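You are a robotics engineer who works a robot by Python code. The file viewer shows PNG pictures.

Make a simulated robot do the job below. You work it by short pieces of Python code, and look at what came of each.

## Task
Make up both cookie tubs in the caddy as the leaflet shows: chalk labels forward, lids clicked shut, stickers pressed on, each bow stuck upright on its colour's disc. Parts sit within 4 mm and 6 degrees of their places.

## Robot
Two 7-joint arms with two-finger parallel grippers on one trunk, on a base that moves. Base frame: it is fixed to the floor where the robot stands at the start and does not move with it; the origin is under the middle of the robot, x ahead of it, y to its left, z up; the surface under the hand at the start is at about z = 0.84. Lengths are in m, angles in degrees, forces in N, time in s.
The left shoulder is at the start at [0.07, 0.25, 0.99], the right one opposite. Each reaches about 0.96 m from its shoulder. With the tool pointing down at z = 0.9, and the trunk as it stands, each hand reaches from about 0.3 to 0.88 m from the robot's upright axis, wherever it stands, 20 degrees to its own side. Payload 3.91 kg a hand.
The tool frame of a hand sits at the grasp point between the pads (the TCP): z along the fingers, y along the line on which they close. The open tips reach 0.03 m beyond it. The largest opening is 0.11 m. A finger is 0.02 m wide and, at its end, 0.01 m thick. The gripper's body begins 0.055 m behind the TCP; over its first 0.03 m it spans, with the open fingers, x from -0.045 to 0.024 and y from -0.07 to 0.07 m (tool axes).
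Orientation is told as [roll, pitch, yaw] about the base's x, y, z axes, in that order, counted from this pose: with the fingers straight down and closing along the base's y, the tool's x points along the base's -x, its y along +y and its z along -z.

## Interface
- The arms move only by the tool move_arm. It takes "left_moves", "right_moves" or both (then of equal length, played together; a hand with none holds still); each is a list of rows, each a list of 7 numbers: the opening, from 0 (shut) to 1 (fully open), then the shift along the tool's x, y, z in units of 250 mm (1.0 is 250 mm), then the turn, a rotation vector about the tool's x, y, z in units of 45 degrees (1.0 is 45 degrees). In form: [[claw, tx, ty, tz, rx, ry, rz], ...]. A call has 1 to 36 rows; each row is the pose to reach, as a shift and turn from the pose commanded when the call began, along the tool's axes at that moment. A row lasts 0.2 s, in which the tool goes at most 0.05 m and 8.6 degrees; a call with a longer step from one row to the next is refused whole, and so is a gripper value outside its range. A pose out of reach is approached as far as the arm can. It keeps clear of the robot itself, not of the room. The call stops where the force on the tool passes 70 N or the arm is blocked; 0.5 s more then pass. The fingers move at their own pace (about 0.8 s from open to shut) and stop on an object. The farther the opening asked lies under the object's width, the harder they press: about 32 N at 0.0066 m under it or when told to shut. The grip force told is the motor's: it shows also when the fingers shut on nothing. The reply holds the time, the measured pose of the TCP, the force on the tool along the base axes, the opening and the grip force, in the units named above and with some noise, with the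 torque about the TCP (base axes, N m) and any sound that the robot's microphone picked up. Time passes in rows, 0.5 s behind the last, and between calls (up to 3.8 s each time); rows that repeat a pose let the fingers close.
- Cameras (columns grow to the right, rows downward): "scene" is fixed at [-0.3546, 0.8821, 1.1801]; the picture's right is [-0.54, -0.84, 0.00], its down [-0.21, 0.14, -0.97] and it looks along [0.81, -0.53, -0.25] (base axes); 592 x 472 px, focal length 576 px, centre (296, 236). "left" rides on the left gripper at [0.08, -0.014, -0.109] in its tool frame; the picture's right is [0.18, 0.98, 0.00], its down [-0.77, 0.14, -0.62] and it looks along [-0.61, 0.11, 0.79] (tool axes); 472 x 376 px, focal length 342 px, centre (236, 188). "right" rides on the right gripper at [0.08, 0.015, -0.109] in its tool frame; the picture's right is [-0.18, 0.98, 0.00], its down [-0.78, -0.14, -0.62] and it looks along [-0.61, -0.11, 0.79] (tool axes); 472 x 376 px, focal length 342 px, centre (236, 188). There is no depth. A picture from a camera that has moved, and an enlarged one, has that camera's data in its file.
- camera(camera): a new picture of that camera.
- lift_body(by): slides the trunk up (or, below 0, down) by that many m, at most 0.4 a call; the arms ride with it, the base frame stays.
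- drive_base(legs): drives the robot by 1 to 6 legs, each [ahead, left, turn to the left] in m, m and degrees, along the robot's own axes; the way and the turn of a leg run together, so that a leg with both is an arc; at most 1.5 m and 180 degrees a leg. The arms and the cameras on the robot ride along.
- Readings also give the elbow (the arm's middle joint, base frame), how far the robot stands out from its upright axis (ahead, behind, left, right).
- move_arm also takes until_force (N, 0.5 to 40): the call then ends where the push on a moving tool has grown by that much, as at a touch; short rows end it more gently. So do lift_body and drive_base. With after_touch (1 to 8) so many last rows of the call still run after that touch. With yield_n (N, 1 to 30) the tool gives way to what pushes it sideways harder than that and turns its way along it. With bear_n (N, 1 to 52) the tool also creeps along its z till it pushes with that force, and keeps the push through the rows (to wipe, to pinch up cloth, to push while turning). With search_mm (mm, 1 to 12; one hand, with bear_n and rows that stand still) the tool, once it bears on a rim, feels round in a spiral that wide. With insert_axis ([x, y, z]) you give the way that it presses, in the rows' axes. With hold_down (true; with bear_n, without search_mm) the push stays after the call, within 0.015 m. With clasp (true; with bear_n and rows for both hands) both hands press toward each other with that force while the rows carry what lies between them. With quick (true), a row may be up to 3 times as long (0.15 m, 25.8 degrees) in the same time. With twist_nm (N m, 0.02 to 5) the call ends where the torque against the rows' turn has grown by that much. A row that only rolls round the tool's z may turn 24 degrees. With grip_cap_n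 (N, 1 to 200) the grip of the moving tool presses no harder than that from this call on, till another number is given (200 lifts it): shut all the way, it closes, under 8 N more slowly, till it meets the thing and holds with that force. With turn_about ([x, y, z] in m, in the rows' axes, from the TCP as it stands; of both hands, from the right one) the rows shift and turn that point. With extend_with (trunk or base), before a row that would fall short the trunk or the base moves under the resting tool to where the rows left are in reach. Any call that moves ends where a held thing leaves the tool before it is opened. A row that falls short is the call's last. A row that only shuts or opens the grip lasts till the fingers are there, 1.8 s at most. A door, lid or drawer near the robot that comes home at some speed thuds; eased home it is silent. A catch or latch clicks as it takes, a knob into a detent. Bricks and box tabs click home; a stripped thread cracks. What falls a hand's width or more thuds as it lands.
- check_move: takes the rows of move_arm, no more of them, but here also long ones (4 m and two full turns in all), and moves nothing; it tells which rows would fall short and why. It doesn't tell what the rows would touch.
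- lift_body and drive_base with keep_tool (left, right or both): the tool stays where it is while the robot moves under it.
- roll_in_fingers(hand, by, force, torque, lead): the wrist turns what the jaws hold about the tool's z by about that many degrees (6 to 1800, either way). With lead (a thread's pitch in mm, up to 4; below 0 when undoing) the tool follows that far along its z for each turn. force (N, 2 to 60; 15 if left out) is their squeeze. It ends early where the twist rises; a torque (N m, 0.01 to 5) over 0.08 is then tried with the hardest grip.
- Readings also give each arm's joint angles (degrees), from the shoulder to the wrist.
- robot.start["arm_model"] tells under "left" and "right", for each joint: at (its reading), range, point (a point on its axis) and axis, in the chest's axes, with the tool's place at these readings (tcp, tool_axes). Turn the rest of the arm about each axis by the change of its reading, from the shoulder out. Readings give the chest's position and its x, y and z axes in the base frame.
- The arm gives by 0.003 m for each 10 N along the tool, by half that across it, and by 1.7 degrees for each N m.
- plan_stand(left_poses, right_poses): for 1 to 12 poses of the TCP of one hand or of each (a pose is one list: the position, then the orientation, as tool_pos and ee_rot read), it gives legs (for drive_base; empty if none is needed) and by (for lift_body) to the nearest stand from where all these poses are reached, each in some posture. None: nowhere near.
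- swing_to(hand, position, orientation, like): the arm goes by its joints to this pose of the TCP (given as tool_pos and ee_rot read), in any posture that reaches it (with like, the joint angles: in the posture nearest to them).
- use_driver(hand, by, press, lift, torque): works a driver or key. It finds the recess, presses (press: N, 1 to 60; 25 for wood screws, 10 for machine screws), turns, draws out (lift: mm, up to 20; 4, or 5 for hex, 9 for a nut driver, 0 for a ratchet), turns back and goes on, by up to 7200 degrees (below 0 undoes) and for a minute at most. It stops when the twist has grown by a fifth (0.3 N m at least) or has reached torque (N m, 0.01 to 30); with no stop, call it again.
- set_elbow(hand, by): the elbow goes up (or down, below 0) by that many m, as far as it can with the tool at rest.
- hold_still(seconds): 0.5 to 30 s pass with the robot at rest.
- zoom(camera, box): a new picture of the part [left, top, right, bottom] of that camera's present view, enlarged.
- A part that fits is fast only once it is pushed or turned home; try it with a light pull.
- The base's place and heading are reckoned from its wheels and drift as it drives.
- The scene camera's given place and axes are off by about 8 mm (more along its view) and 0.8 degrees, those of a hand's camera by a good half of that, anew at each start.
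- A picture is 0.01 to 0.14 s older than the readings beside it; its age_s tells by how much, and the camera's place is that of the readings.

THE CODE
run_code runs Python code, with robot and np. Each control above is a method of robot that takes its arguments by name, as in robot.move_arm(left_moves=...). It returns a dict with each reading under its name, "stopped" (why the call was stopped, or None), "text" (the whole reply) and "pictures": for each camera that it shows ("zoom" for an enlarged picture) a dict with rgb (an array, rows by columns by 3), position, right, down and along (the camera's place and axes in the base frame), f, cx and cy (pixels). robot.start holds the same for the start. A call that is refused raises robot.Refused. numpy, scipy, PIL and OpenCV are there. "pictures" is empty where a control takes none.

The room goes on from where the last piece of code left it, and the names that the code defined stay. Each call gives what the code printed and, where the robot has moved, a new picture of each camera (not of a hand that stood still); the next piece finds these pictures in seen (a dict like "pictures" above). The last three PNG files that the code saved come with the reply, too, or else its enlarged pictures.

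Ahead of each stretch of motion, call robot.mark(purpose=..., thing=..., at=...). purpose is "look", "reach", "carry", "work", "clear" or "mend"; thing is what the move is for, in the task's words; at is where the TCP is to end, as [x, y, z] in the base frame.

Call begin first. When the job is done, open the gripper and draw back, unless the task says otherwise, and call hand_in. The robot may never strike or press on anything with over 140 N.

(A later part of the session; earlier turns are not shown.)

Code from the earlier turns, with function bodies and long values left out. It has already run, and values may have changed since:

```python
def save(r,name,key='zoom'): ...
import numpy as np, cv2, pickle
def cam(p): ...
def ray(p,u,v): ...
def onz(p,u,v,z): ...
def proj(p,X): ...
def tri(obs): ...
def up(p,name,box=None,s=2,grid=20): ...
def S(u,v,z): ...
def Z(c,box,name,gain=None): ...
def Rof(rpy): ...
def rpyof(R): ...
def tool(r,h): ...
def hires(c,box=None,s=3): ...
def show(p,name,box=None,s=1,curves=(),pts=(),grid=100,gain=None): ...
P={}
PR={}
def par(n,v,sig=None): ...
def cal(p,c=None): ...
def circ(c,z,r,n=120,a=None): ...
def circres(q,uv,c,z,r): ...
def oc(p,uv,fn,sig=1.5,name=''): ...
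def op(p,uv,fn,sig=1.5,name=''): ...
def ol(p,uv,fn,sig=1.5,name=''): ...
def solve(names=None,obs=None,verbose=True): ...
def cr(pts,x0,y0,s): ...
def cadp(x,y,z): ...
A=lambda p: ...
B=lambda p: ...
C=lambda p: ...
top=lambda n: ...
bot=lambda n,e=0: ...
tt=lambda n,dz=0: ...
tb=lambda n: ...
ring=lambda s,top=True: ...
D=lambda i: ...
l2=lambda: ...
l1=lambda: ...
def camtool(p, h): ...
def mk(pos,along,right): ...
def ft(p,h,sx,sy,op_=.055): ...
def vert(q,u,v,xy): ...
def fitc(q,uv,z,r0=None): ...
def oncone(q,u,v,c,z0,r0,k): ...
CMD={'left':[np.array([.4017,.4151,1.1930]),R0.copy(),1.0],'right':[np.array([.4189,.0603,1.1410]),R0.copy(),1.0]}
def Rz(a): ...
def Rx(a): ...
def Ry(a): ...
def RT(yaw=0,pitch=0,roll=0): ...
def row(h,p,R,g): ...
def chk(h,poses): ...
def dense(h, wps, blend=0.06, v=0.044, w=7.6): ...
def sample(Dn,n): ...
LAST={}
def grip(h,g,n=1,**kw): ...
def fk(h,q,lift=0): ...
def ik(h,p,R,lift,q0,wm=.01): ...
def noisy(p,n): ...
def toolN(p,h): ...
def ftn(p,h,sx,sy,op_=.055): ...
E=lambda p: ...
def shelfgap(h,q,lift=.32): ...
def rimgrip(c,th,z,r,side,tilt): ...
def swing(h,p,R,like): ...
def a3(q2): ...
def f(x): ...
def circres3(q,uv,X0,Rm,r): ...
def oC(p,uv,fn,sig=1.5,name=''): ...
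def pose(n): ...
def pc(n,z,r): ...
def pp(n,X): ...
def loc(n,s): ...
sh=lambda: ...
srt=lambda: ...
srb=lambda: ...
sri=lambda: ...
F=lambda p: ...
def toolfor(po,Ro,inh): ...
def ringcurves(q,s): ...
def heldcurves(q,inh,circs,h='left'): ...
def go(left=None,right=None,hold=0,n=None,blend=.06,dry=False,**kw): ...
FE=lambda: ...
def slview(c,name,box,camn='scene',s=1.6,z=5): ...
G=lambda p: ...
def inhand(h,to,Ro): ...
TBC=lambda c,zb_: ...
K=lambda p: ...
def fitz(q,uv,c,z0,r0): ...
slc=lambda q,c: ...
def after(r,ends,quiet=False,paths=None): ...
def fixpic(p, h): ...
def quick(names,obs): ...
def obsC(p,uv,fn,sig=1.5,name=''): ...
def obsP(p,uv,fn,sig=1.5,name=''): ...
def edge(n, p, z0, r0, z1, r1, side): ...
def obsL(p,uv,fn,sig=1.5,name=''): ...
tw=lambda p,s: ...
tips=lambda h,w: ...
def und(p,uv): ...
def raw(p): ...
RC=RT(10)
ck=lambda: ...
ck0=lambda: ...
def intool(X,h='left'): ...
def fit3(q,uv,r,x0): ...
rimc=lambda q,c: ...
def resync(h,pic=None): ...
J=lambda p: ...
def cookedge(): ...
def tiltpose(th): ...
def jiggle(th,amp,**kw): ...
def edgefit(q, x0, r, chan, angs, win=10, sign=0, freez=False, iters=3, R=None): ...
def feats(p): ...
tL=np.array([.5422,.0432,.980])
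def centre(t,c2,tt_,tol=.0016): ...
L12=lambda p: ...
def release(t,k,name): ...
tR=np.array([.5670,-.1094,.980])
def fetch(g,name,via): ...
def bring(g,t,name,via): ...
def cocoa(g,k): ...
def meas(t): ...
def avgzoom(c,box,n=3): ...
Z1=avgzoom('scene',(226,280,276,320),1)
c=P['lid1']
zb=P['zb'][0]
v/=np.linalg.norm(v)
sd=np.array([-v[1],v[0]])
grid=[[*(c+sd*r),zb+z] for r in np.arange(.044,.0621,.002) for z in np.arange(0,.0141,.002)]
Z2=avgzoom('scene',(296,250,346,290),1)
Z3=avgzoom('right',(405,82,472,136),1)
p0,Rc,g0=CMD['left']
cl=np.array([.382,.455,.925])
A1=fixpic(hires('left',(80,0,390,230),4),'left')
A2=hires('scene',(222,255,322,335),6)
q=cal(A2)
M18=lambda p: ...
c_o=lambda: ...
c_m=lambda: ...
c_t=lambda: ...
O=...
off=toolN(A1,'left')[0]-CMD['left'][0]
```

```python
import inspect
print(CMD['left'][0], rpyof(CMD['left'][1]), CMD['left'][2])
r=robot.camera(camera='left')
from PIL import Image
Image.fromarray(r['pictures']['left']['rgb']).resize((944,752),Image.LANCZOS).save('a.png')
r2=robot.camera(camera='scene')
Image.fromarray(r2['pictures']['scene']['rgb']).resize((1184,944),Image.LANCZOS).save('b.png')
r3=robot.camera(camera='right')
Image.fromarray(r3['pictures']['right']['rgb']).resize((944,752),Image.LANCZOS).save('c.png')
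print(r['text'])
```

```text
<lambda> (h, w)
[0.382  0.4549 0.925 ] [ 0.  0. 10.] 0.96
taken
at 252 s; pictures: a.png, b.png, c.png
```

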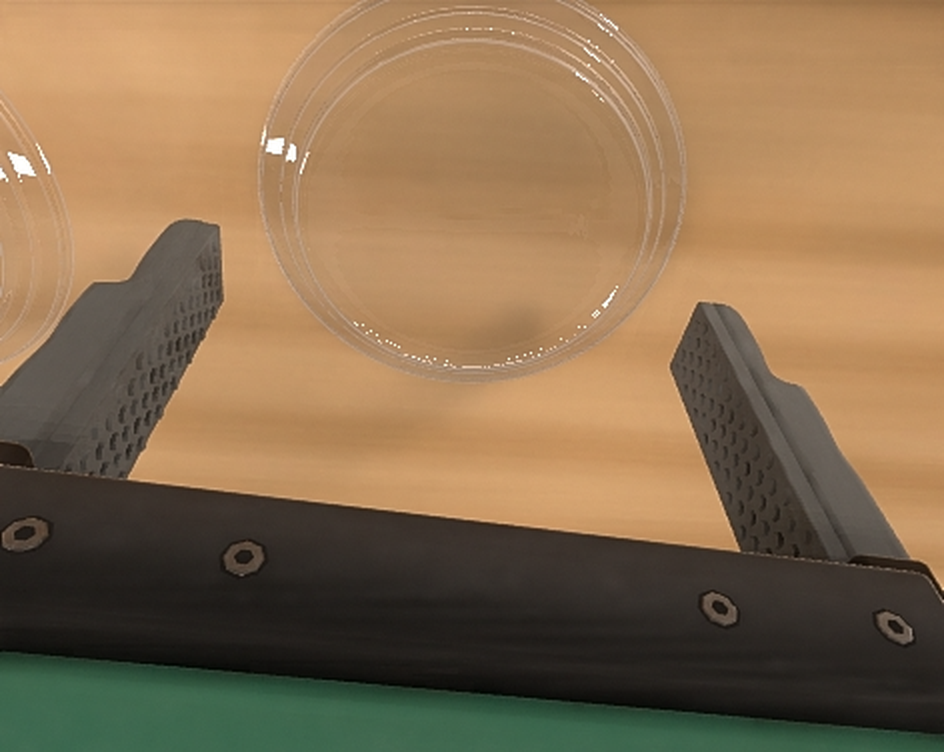

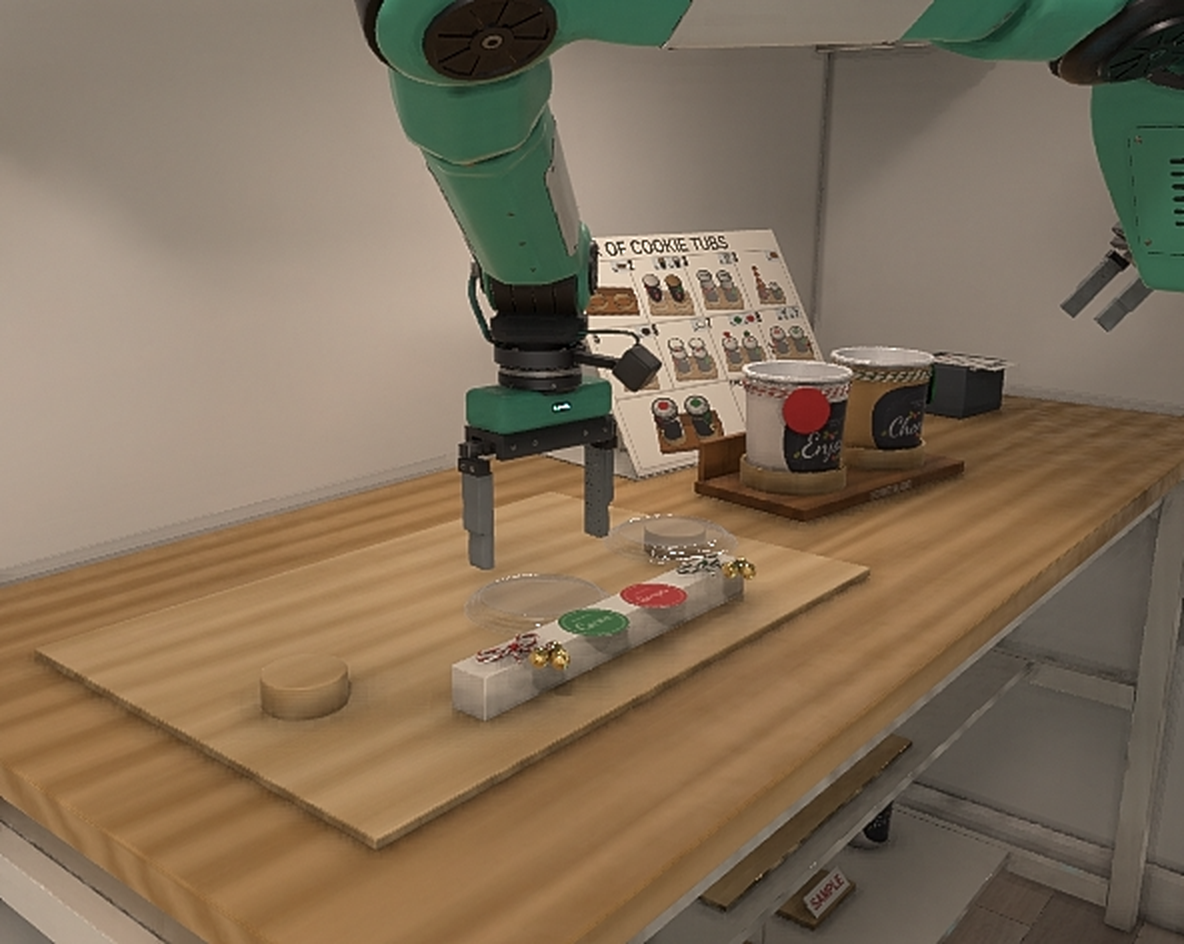

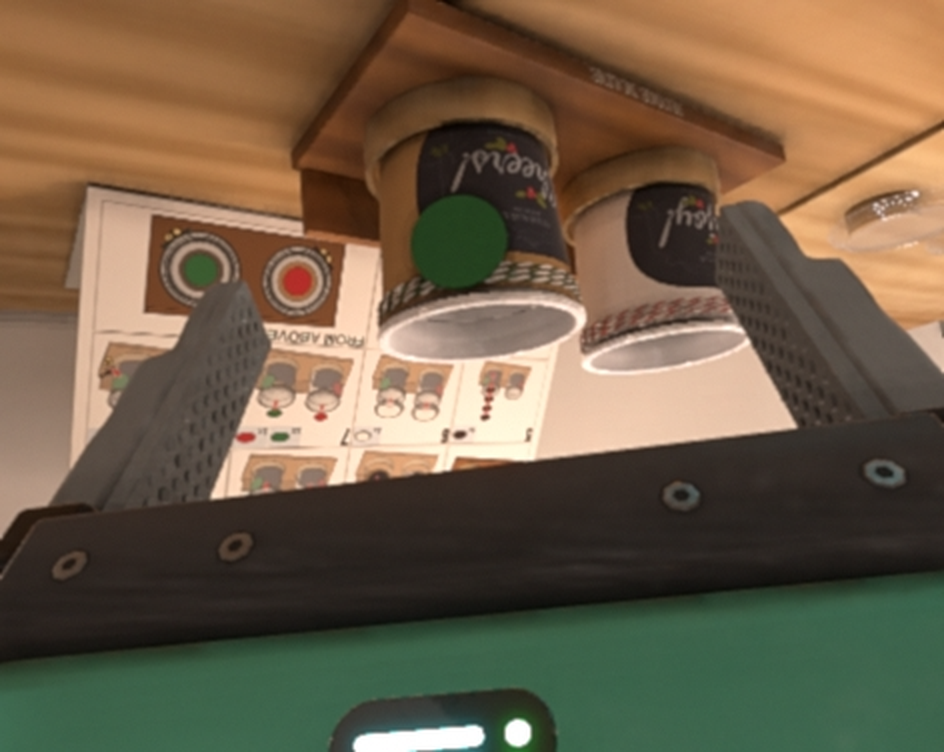

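```python
import dis
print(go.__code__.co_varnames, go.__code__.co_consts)
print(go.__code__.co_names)
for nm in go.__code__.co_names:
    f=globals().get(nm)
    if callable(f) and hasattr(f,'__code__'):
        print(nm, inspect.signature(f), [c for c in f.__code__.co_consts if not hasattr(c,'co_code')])
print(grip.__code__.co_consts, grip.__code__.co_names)
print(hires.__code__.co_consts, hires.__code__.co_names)
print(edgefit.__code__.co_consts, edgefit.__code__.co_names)
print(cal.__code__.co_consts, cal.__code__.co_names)
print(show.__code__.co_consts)
print(go(left=[(np.array([0.3805,0.4572,0.892]),RC,0.95,0.1)],dry=True))
print(P)
print(LAST.keys() if hasattr(LAST,'keys') else LAST)
```

```text
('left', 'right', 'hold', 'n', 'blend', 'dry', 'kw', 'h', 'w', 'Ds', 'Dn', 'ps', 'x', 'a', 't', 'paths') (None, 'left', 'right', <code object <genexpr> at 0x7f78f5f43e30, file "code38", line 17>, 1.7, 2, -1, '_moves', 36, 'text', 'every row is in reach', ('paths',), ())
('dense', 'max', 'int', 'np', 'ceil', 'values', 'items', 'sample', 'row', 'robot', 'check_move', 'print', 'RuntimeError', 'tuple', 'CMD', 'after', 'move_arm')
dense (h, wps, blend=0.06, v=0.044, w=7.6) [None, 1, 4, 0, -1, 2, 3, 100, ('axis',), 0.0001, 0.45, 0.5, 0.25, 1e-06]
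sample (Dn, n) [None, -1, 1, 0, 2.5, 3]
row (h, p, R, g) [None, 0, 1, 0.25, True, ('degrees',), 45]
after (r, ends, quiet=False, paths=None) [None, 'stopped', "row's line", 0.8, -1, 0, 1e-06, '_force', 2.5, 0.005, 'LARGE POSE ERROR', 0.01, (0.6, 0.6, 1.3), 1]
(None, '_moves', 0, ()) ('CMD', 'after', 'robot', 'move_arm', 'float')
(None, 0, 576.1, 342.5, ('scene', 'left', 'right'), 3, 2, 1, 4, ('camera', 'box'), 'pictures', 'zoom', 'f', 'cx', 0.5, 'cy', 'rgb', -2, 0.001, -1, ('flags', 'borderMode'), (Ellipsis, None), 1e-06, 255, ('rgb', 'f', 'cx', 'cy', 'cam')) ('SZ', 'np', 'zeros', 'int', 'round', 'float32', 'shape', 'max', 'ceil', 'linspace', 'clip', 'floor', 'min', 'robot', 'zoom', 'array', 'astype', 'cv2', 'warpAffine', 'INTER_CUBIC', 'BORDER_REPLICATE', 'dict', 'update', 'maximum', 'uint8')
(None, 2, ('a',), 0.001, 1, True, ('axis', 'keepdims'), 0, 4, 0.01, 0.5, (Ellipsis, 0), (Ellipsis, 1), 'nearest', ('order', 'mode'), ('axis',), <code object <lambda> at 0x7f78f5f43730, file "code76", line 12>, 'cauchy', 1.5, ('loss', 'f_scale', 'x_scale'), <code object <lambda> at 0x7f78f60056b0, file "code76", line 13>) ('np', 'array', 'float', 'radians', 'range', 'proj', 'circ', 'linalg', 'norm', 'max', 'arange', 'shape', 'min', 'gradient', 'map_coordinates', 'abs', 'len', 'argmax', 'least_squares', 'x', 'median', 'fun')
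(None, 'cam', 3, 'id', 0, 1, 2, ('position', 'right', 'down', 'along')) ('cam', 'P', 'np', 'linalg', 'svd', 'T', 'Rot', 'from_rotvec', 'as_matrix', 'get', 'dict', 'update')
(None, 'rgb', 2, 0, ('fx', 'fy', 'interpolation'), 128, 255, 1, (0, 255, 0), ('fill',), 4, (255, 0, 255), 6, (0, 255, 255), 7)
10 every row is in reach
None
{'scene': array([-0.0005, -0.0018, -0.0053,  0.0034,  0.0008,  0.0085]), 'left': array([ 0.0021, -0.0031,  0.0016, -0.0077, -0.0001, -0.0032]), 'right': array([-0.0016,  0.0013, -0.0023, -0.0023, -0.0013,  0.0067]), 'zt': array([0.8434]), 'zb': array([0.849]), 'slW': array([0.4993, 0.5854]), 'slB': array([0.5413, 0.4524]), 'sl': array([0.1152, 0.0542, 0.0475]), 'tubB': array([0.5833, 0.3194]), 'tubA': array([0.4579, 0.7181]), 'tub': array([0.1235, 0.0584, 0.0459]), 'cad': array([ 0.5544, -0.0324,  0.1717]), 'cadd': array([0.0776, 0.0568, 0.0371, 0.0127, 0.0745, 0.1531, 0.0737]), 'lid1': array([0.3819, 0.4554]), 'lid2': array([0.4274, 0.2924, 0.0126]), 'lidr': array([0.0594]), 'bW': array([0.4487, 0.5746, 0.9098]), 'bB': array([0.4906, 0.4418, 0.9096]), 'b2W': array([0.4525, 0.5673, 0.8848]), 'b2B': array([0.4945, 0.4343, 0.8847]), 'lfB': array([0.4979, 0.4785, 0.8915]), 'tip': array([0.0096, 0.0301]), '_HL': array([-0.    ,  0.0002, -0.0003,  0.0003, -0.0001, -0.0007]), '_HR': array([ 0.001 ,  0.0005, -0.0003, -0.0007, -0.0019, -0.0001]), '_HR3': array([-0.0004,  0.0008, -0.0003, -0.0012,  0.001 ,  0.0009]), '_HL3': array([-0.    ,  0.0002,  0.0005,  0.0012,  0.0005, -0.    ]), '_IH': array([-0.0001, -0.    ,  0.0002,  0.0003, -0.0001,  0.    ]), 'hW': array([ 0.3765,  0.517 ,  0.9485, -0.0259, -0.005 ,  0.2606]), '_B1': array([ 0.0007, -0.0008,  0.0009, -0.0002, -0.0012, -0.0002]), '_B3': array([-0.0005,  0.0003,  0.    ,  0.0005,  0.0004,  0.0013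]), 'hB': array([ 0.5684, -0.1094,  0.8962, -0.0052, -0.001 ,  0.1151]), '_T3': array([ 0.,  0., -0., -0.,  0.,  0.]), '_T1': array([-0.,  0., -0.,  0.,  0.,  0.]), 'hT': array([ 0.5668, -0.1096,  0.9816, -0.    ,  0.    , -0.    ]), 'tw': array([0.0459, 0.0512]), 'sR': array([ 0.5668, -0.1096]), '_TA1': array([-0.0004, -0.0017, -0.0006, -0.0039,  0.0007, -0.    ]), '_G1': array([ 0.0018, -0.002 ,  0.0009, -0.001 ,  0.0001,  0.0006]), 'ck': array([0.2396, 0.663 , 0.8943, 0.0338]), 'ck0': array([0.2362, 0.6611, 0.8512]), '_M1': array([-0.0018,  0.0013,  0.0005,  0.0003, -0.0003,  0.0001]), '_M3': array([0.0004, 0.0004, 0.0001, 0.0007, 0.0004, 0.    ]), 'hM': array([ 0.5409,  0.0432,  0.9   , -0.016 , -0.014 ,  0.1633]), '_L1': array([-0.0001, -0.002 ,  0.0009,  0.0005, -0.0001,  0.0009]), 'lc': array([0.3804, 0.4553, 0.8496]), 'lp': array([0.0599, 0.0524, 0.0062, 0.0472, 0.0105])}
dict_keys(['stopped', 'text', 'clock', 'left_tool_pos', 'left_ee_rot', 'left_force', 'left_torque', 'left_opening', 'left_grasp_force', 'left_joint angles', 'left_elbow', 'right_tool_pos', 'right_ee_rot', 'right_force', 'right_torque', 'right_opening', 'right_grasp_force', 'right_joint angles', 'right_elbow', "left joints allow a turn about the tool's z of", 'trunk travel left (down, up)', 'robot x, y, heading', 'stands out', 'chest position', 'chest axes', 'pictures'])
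at 252 s; pictures: scene
```

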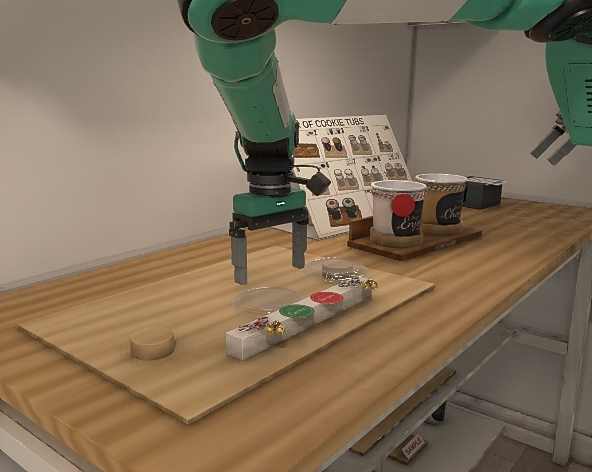

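```python
l1=np.array([0.3805,0.4572])
robot.mark(purpose='reach',thing='first lid',at=[l1[0],l1[1],0.885])
r=go(left=[(np.r_[l1,0.8895],RC,0.94,0.25),(np.r_[l1,0.880],RC,0.94,0.025)],blend=0.0,until_force=3)
print(CMD['left'][0])
q=cal(fixpic(hires('left',None,2),'left'),'left')
show(q,'a.png',curves=[circ(l1,0.8487,0.0599),circ(l1,0.8487+0.0105,0.0472)],pts=tips('left',0.94*0.11+0.003))
Z('scene',(220,255,330,325),'b.png')
```

```text
code17:26: RuntimeWarning: invalid value encountered in divide
  m=(u>=k-a0)&(u<=k+a1);t=np.where(u[m]<k,.5*(u[m]-(k-a0))/a0,.5+.5*(u[m]-k)/a1)[:,None]
Traceback (most recent call last):
  File "code94", line 3, in <module>
    r=go(left=[(np.r_[l1,0.8895],RC,0.94,0.25),(np.r_[l1,0.880],RC,0.94,0.025)],blend=0.0,until_force=3)
  File "code38", line 17, in go
    n=n or max(int(np.ceil(max(Dn[0][-1] for Dn in Ds.values())+1.7)),2)
               ~~~^^^^^^^^^^^^^^^^^^^^^^^^^^^^^^^^^^^^^^^^^^^^^^^^^^^
ValueError: cannot convert float NaN to integer
at 252 s; pictures: none, as the robot has not moved
```

```python
r=go(left=[(np.r_[l1,0.8895],RC,0.94,0.25),(np.r_[l1,0.880],RC,0.94,0.025)],blend=0.001,until_force=3)
print(CMD['left'][0])
q=cal(fixpic(hires('left',None,2),'left'),'left')
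show(q,'a.png',curves=[circ(l1,0.8487,0.0599),circ(l1,0.8487+0.0105,0.0472)],pts=tips('left',0.94*0.11+0.003))
Z('scene',(220,255,330,325),'b.png')
```

```text
left pos [0.38   0.4553 0.885 ] rot [-0.1, 0.4, 10.1] err mm [0. 0. 0.] [0. 0. 0.] F [-0.6, -1.3, 2.4] T [-0.13, 0.02, -0.03] open 0.1045 grip 0.5 q [57.2, 83.3, -94.0, 117.0, 68.1, -59.9, 49.8]
clock: 255.0 | left joints allow a turn about the tool's z of: [220.0, -120.0] | stopped in row 12 (left hand): the force on the tool changed by as much as was asked; the commanded pose now lies on the row's line, as far along as the tool got | stopped: stopped in row 12 (left hand): the force on the tool changed by as much as was asked; the commanded pose now lies on the row's line, as far along as the tool got
cmd now left [0.3805 0.4572 0.885 ] off line 0.002
[0.3805 0.4572 0.885 ]
Traceback (most recent call last):
  File "code95", line 4, in <module>
    show(q,'a.png',curves=[circ(l1,0.8487,0.0599),circ(l1,0.8487+0.0105,0.0472)],pts=tips('left',0.94*0.11+0.003))
    ~~~~^^^^^^^^^^^^^^^^^^^^^^^^^^^^^^^^^^^^^^^^^^^^^^^^^^^^^^^^^^^^^^^^^^^^^^^^^^^^^^^^^^^^^^^^^^^^^^^^^^^^^^^^^^
  File "code12", line 33, in show
    for u,v in cu:
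        ^^^
ValueError: too many values to unpack (expected 2)
at 255 s; pictures: scene, left, 752_zoom.png, 753_zoom.png, 754_zoom.png
```

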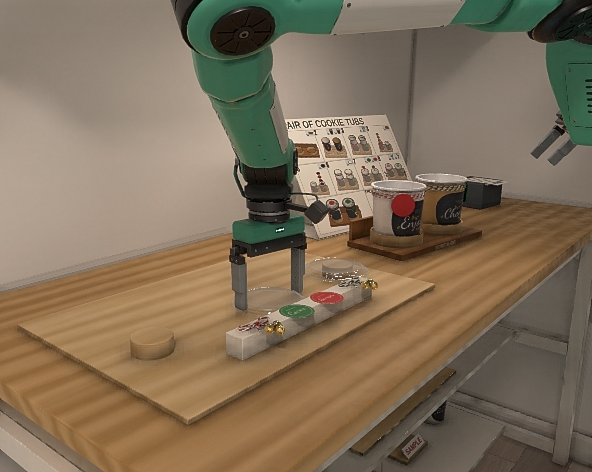

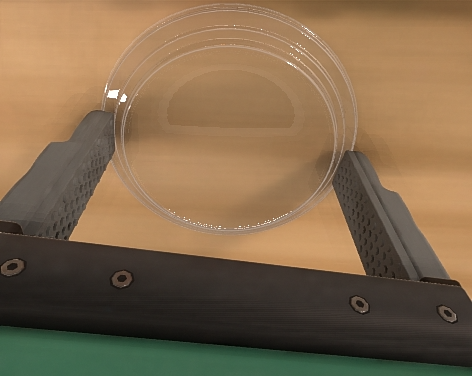

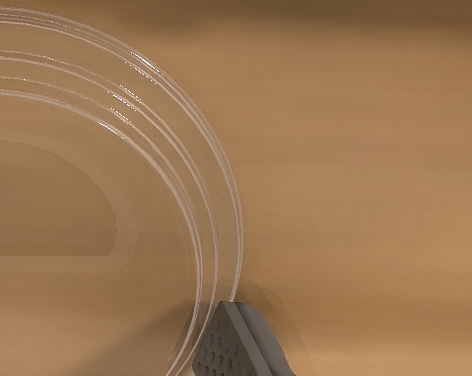

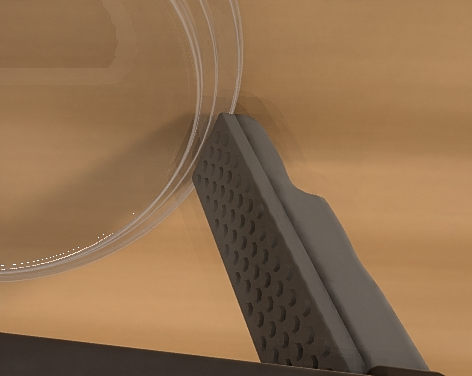

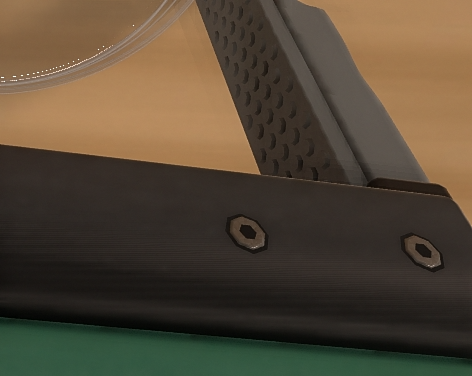

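```python
r=go(left=[(np.r_[l1,0.8865],RC,0.94,0.2)],n=1) if False else None
p=np.r_[l1,0.8863]
rw=row('left',p,RC,0.94); rw2=row('left',p,RC,0.0)
r=robot.move_arm(left_moves=[rw,rw2,rw2,rw2,rw2,rw2],grip_cap_n=12)
after(r,{'left':(p,RC,0.0)})
q=cal(fixpic(hires('left',None,2),'left'),'left')
show(q,'a.png',curves=[proj(q,circ(l1,0.8487,0.0599))],pts=proj(q,tips('left',r['left_opening']+0.002)))
Z('scene',(220,255,330,325),'b.png')
```

```text
left pos [0.381  0.4572 0.8851] rot [0.1, 0.2, 10.3] err mm [ 0.5  0.  -1.2] [0.1 0.2 0.3] F [1.4, 0.9, 2.7] T [-0.05, -0.05, 0.06] open 0.0971 grip 9.6 q [57.2, 83.4, -93.9, 117.2, 67.9, -60.1, 50.0]
clock: 257.2 | left joints allow a turn about the tool's z of: [220.0, -120.0] | stopped: None
at 257 s; pictures: scene, left, a.png, b.png
```

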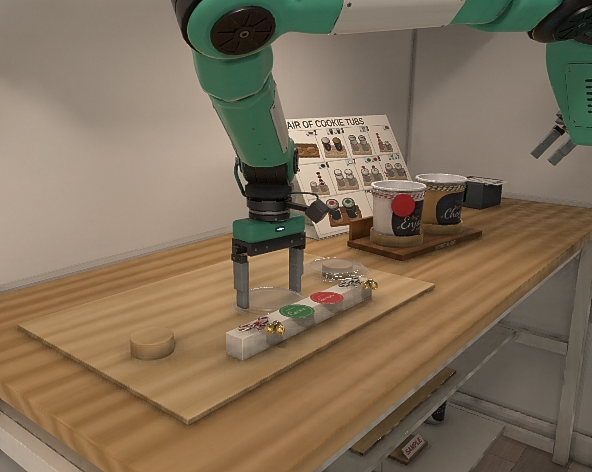

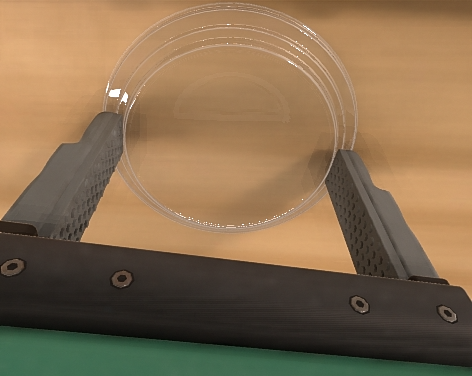

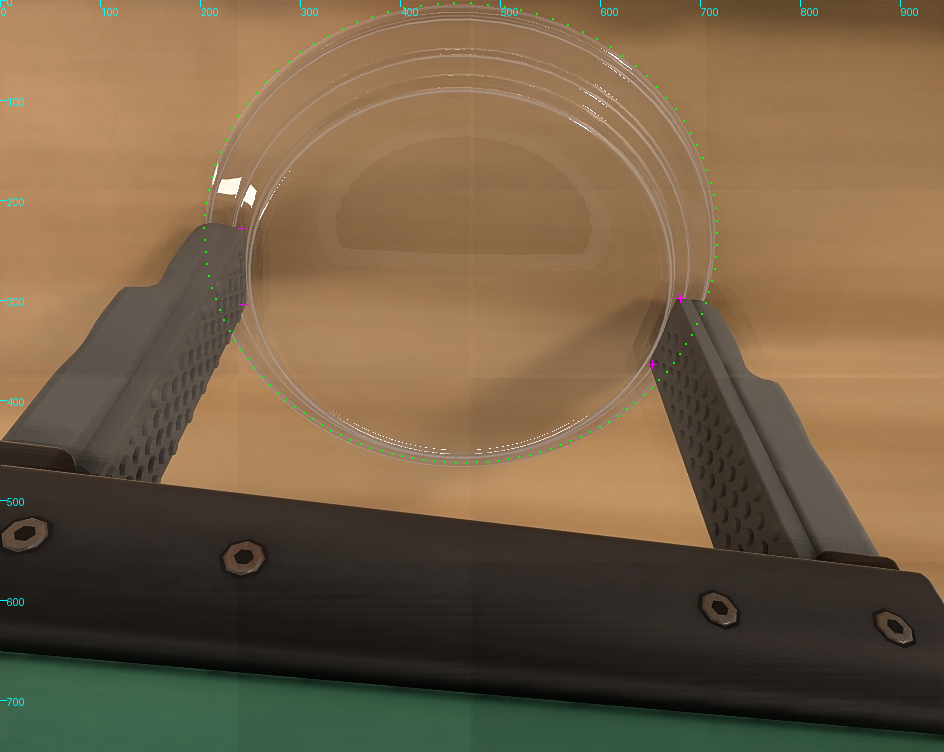

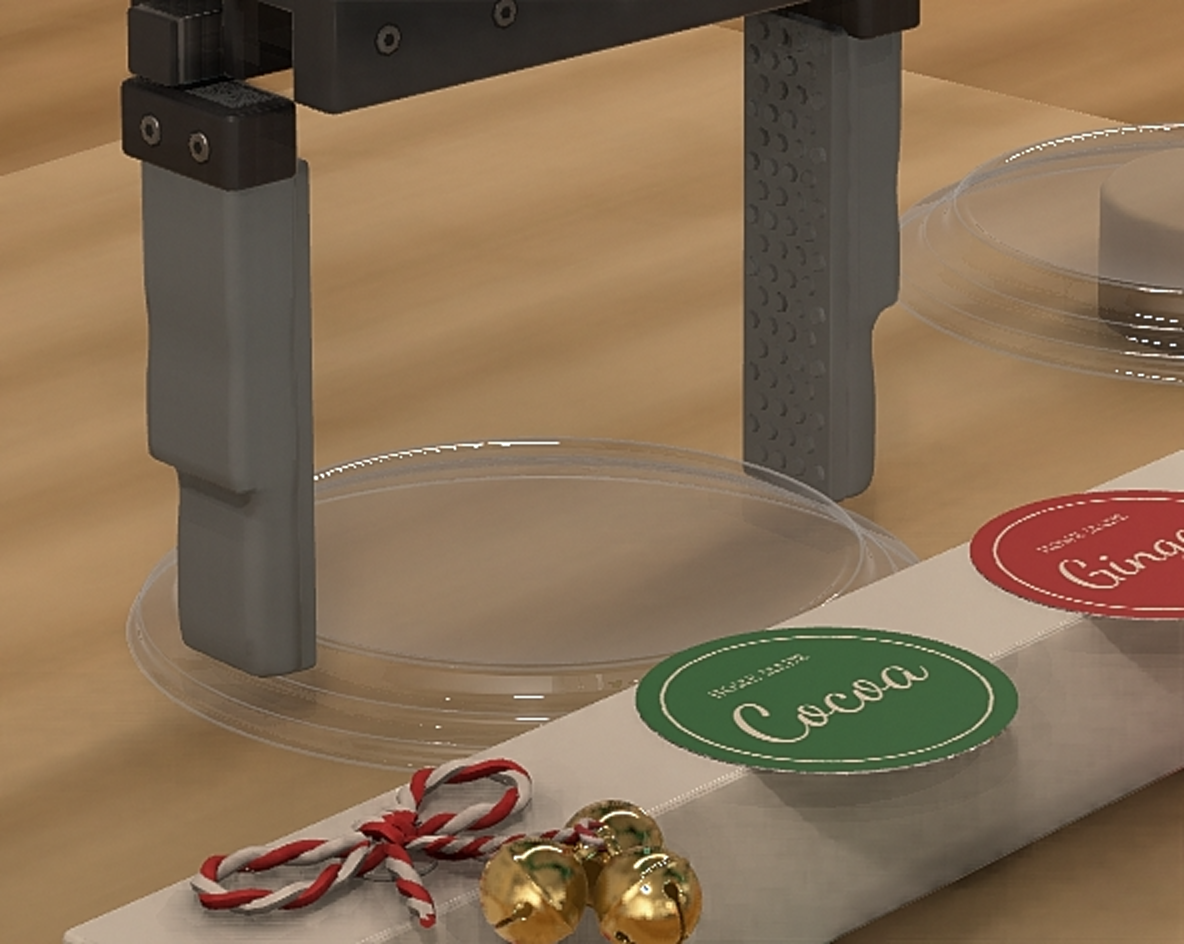

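```python
robot.mark(purpose='carry',thing='first lid',at=[0.5675,-0.110,1.012])
r=go(left=[(np.r_[l1,0.920],RC,0.0,0.2)])
q=cal(fixpic(hires('left',None,2),'left'),'left')
zl=0.920-0.0301-0.0068
show(q,'a.png',curves=[proj(q,circ(l1,zl,0.0599))],pts=proj(q,tips('left',r['left_opening']+0.002)))
Z('scene',(220,245,330,315),'b.png')
qlid=q
```

```text
left pos [0.3797 0.4564 0.9182] rot [0.0, 0.2, 10.0] err mm [-0.8 -0.8 -1.8] [-0.   0.2  0. ] F [-0.3, 0.1, -0.9] T [0.0, 0.02, 0.01] open 0.0971 grip 9.8 q [59.0, 86.1, -91.4, 120.0, 70.7, -63.5, 48.7]
clock: 258.7 | left joints allow a turn about the tool's z of: [220.0, -120.0] | stopped: None
at 259 s; pictures: scene, left, a.png, b.png
```

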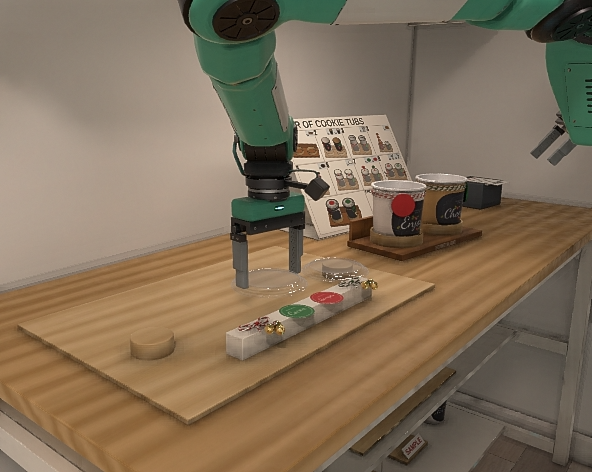

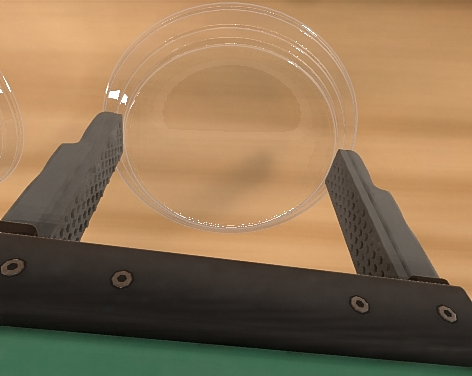

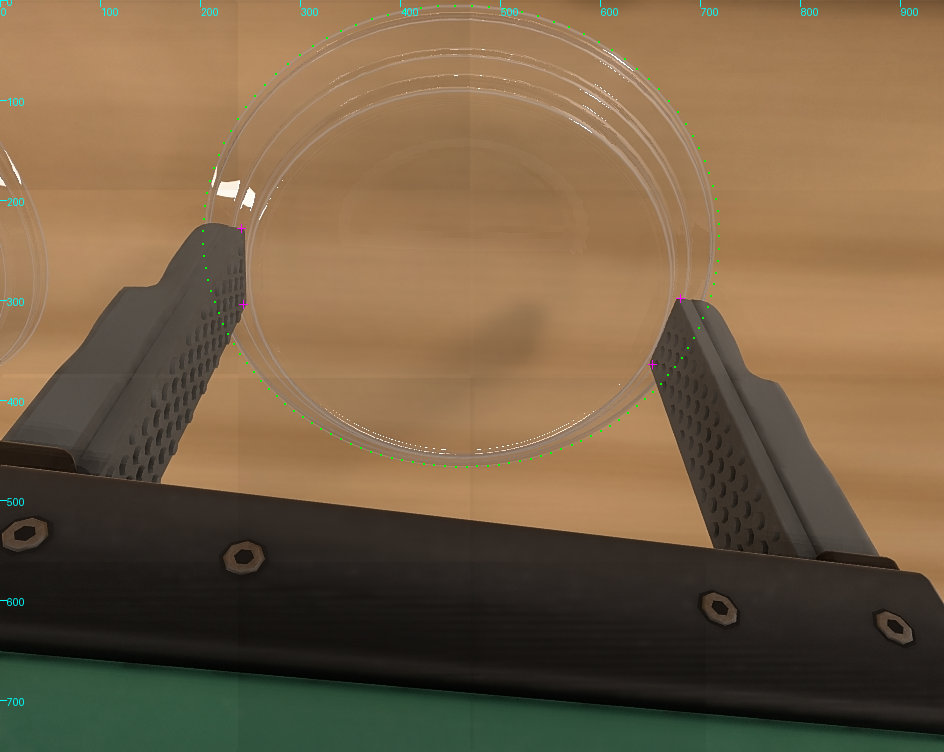

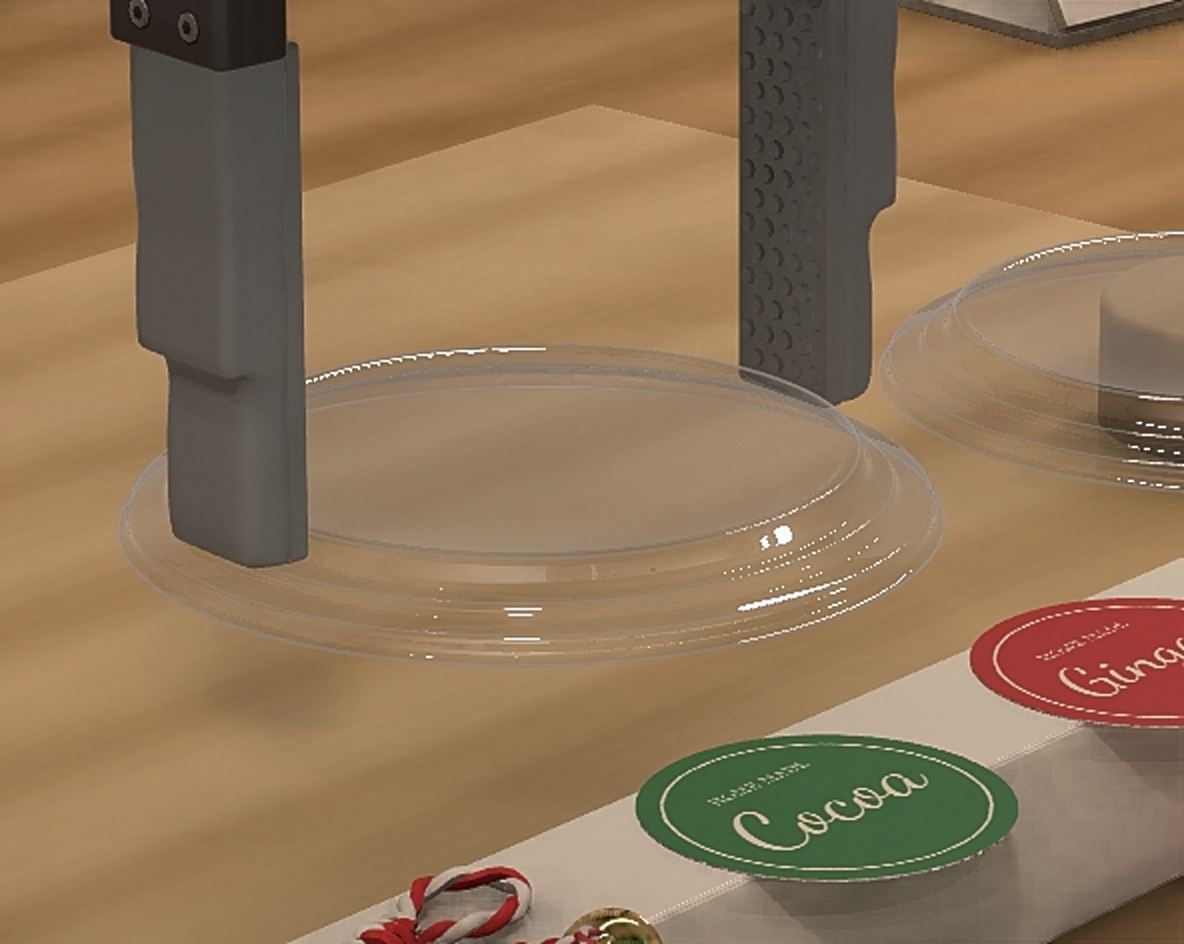

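```python
print(tL,tR)
robot.mark(purpose='carry',thing='first lid',at=[tL[0],tL[1],1.014])
t=np.array(tL[:2])
r=go(left=[(np.array([0.40,0.41,1.01]),RC,0.0,0.8),(np.r_[t+[-0.01,0.03],1.055],RC,0.0,0.9),(np.r_[t,1.029],RC,0.0,0.3)],blend=0.05)
q=cal(fixpic(hires('left',None,2),'left'),'left')
show(q,'a.png',curves=[proj(q,circ(t,1.029-0.0376,0.0599)),proj(q,circ(t,0.979,0.0583))])
Z('scene',(355,150,455,225),'b.png')
Z('right',(245,110,395,230),'c.png')
```

```text
[0.5418 0.044  0.98  ] [ 0.5665 -0.1098  0.98  ]
left pos [0.5431 0.0436 1.0295] rot [-0.4, 0.2, 9.9] err mm [ 1.3 -0.4  0.5] [-0.4  0.1 -0.1] F [0.1, -0.2, 0.9] T [0.03, -0.01, 0.01] open 0.0971 grip 9.8 q [75.4, 24.9, -84.3, 101.5, 77.0, -91.7, 85.5]
clock: 263.2 | left joints allow a turn about the tool's z of: [260.0, -90.0] | stopped: None
at 263 s; pictures: scene, left, a.png, b.png, c.png
```

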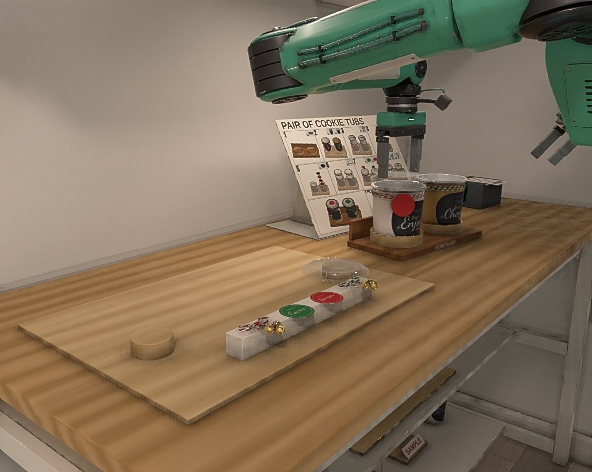

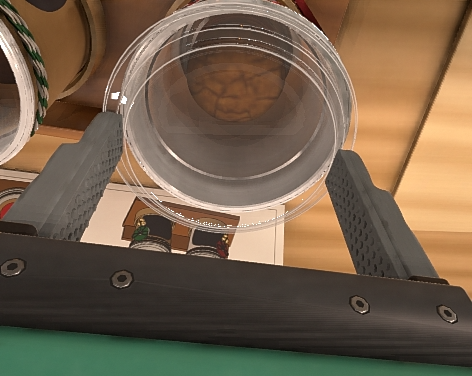

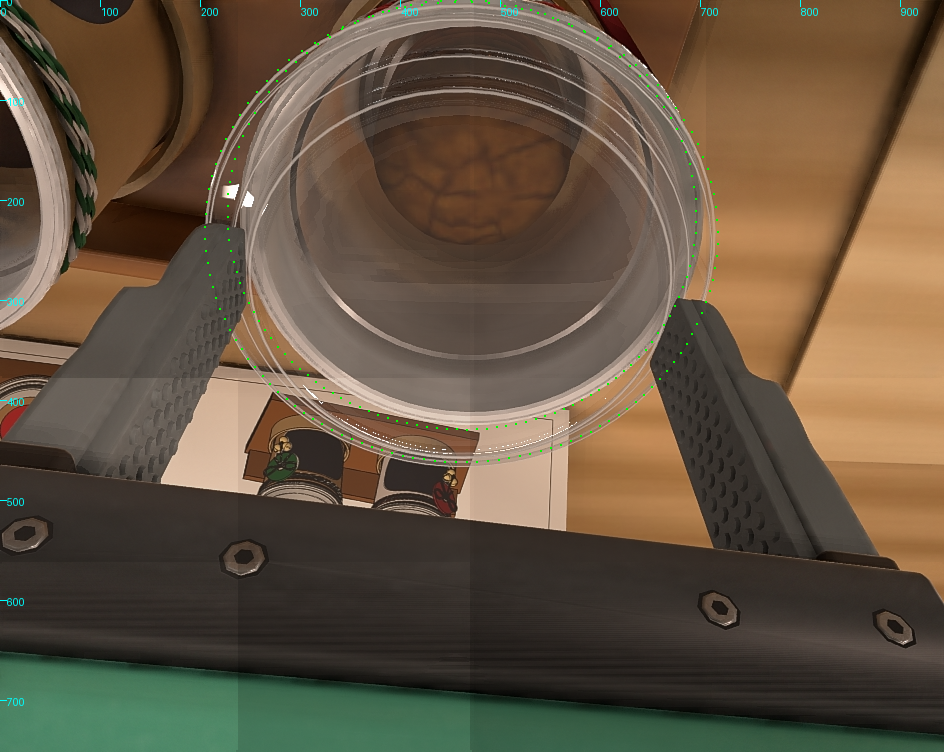

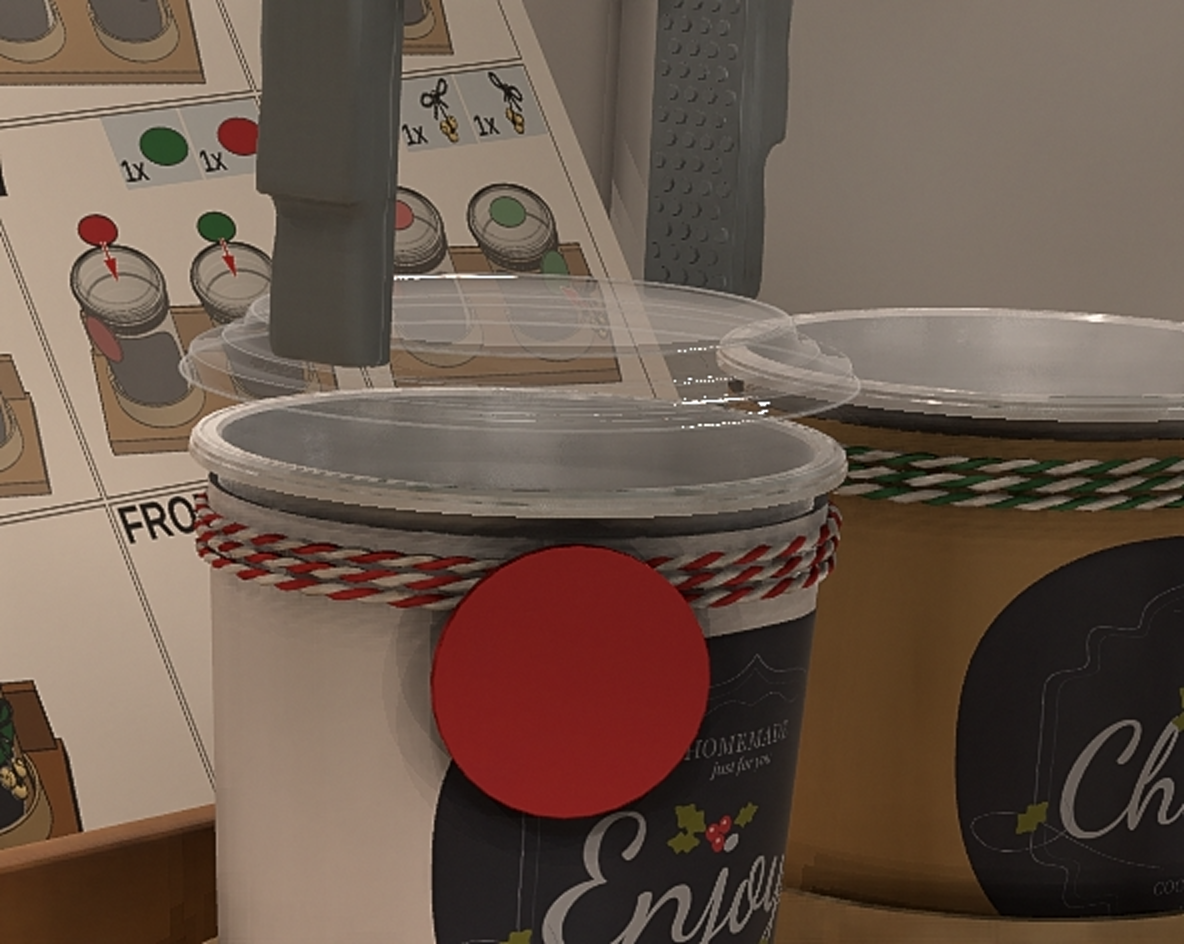

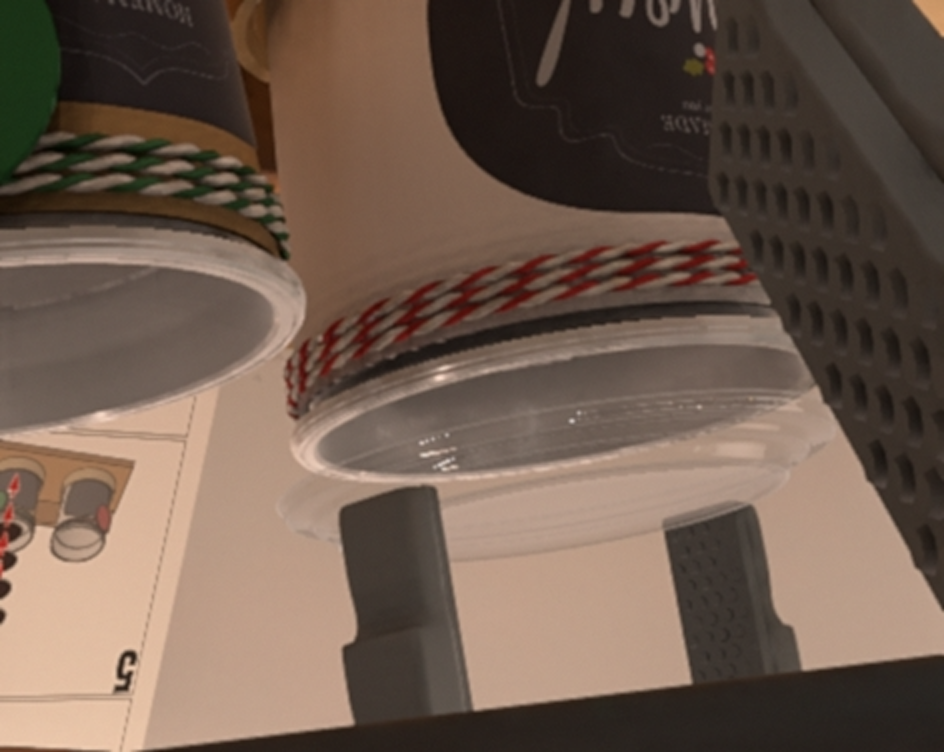

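```python
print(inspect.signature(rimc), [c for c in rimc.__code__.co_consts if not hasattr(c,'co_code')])
try: print(rimc(q,t))
except Exception as e: print(e)
q3=cal(fixpic(hires('left',(90,0,380,250),4),'left'),'left')
show(q3,'a.png',curves=[proj(q3,circ(t,1.029-0.0376,0.0599)),proj(q3,circ(t,0.976,0.0583)),proj(q3,circ(t,0.980,0.0522))])
qr=cal(fixpic(hires('right',(280,150,390,210),8),'right'),'right')
show(qr,'b.png',curves=[proj(qr,circ(t,1.029-0.0376,0.0599,n=60)),proj(qr,circ(t,0.976,0.0583,n=60))])
```

```text
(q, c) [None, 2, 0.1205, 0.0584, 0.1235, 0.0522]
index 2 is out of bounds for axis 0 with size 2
at 263 s; pictures: a.png, b.png
```

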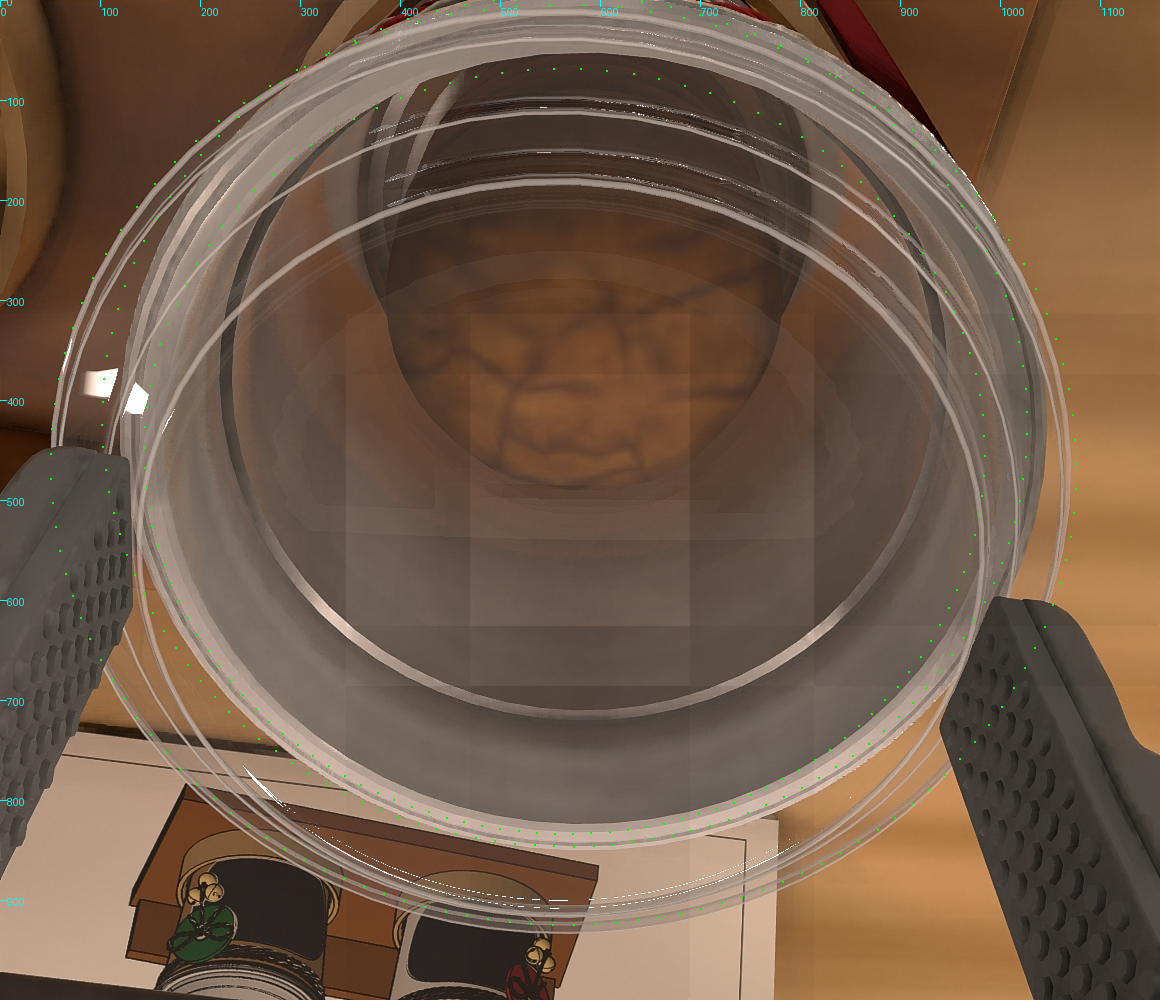

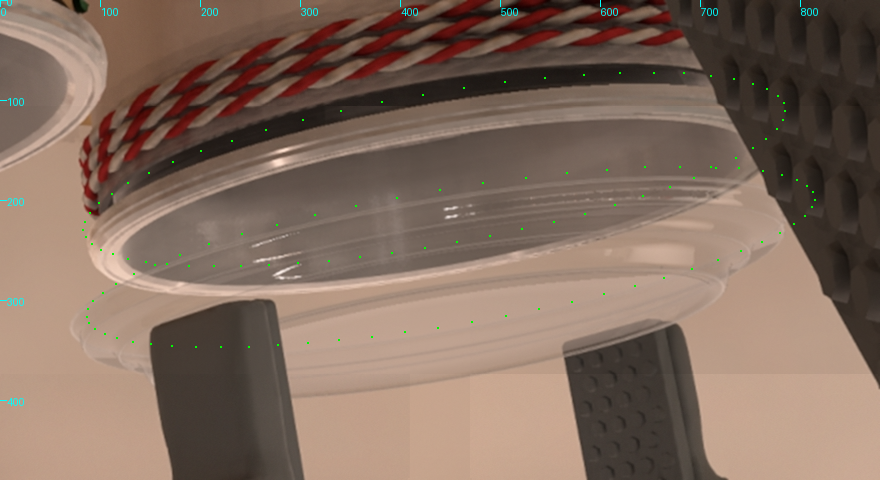

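```python
from scipy.optimize import least_squares
def ext(q,c,z,r):
    uv=np.array(proj(q,circ(c,z,r,n=720)));return uv[:,0].min(),uv[:,0].max(),uv[:,1].min(),uv[:,1].max()
def f(x):
    a=ext(q3,x[:2],x[2],0.0522);b=ext(q3,x[:2],x[2]-0.0035,0.0583)
    return [a[2]-53,a[3]-824,b[0]-122,b[1]-1047,(x[2]-0.980)*2000]
s=least_squares(f,[t[0],t[1],0.98],x_scale=1e-3);print(s.x,s.fun);tub=s.x
def f(x):
    b=ext(q3,x[:2],x[2],0.0599);a=ext(q3,x[:2],x[2]+0.0105,0.0472)
    return [b[0]-52,b[1]-1070,b[3]-932,a[2]-183,(x[2]-0.9914)*2000]
s=least_squares(f,[t[0],t[1],0.99],x_scale=1e-3);print(s.x,s.fun);lid=s.x
print('shift',tub-lid, 'lid rel tcp',lid-CMD['left'][0])
q0=qlid
print(ext(q3,lid[:2],lid[2]+0.0105,0.0472),ext(q3,lid[:2],lid[2],0.0599))
```

```text
[0.5398 0.0458 0.979 ] [ 0.572  -0.4814 -1.0941  1.0964 -1.9088]
[0.5425 0.0439 0.9913] [-2.4609  2.4736 -4.2787  2.7304 -0.1623]
shift [-0.0027  0.0019 -0.0123] lid rel tcp [ 0.0005 -0.0001 -0.0378]
(np.float64(139.44450747949935), np.float64(981.6638642373905), np.float64(185.7303914356196), np.float64(915.866626348843)) (np.float64(49.5390719938855), np.float64(1072.4736024693734), np.float64(12.066364418597345), np.float64(927.7212808004598))
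at 263 s; pictures: none, as the robot has not moved
```

```python
t1=t+np.array([-0.0026,0.0019])
robot.mark(purpose='carry',thing='first lid',at=[t1[0],t1[1],1.014])
r=go(left=[(np.r_[t1,1.0195],RC,0.0,0.15)])
q3=cal(fixpic(hires('left',(90,0,380,250),4),'left'),'left')
show(q3,'a.png',curves=[proj(q3,circ(t1,0.980,0.0522))])
Z('scene',(360,160,440,220),'b.png')
Z('right',(280,140,390,220),'c.png')
```

```text
left pos [0.539  0.0465 1.0208] rot [-0.4, 0.2, 9.9] err mm [-0.2  0.6  1.3] [-0.4  0.1 -0.1] F [0.2, 0.4, -0.1] T [0.01, -0.03, 0.0] open 0.0971 grip 9.5 q [74.5, 25.3, -84.8, 102.1, 76.0, -91.0, 85.8]
clock: 264.4 | left joints allow a turn about the tool's z of: [260.0, -90.0] | stopped: None
at 264 s; pictures: scene, left, a.png, b.png, c.png
```

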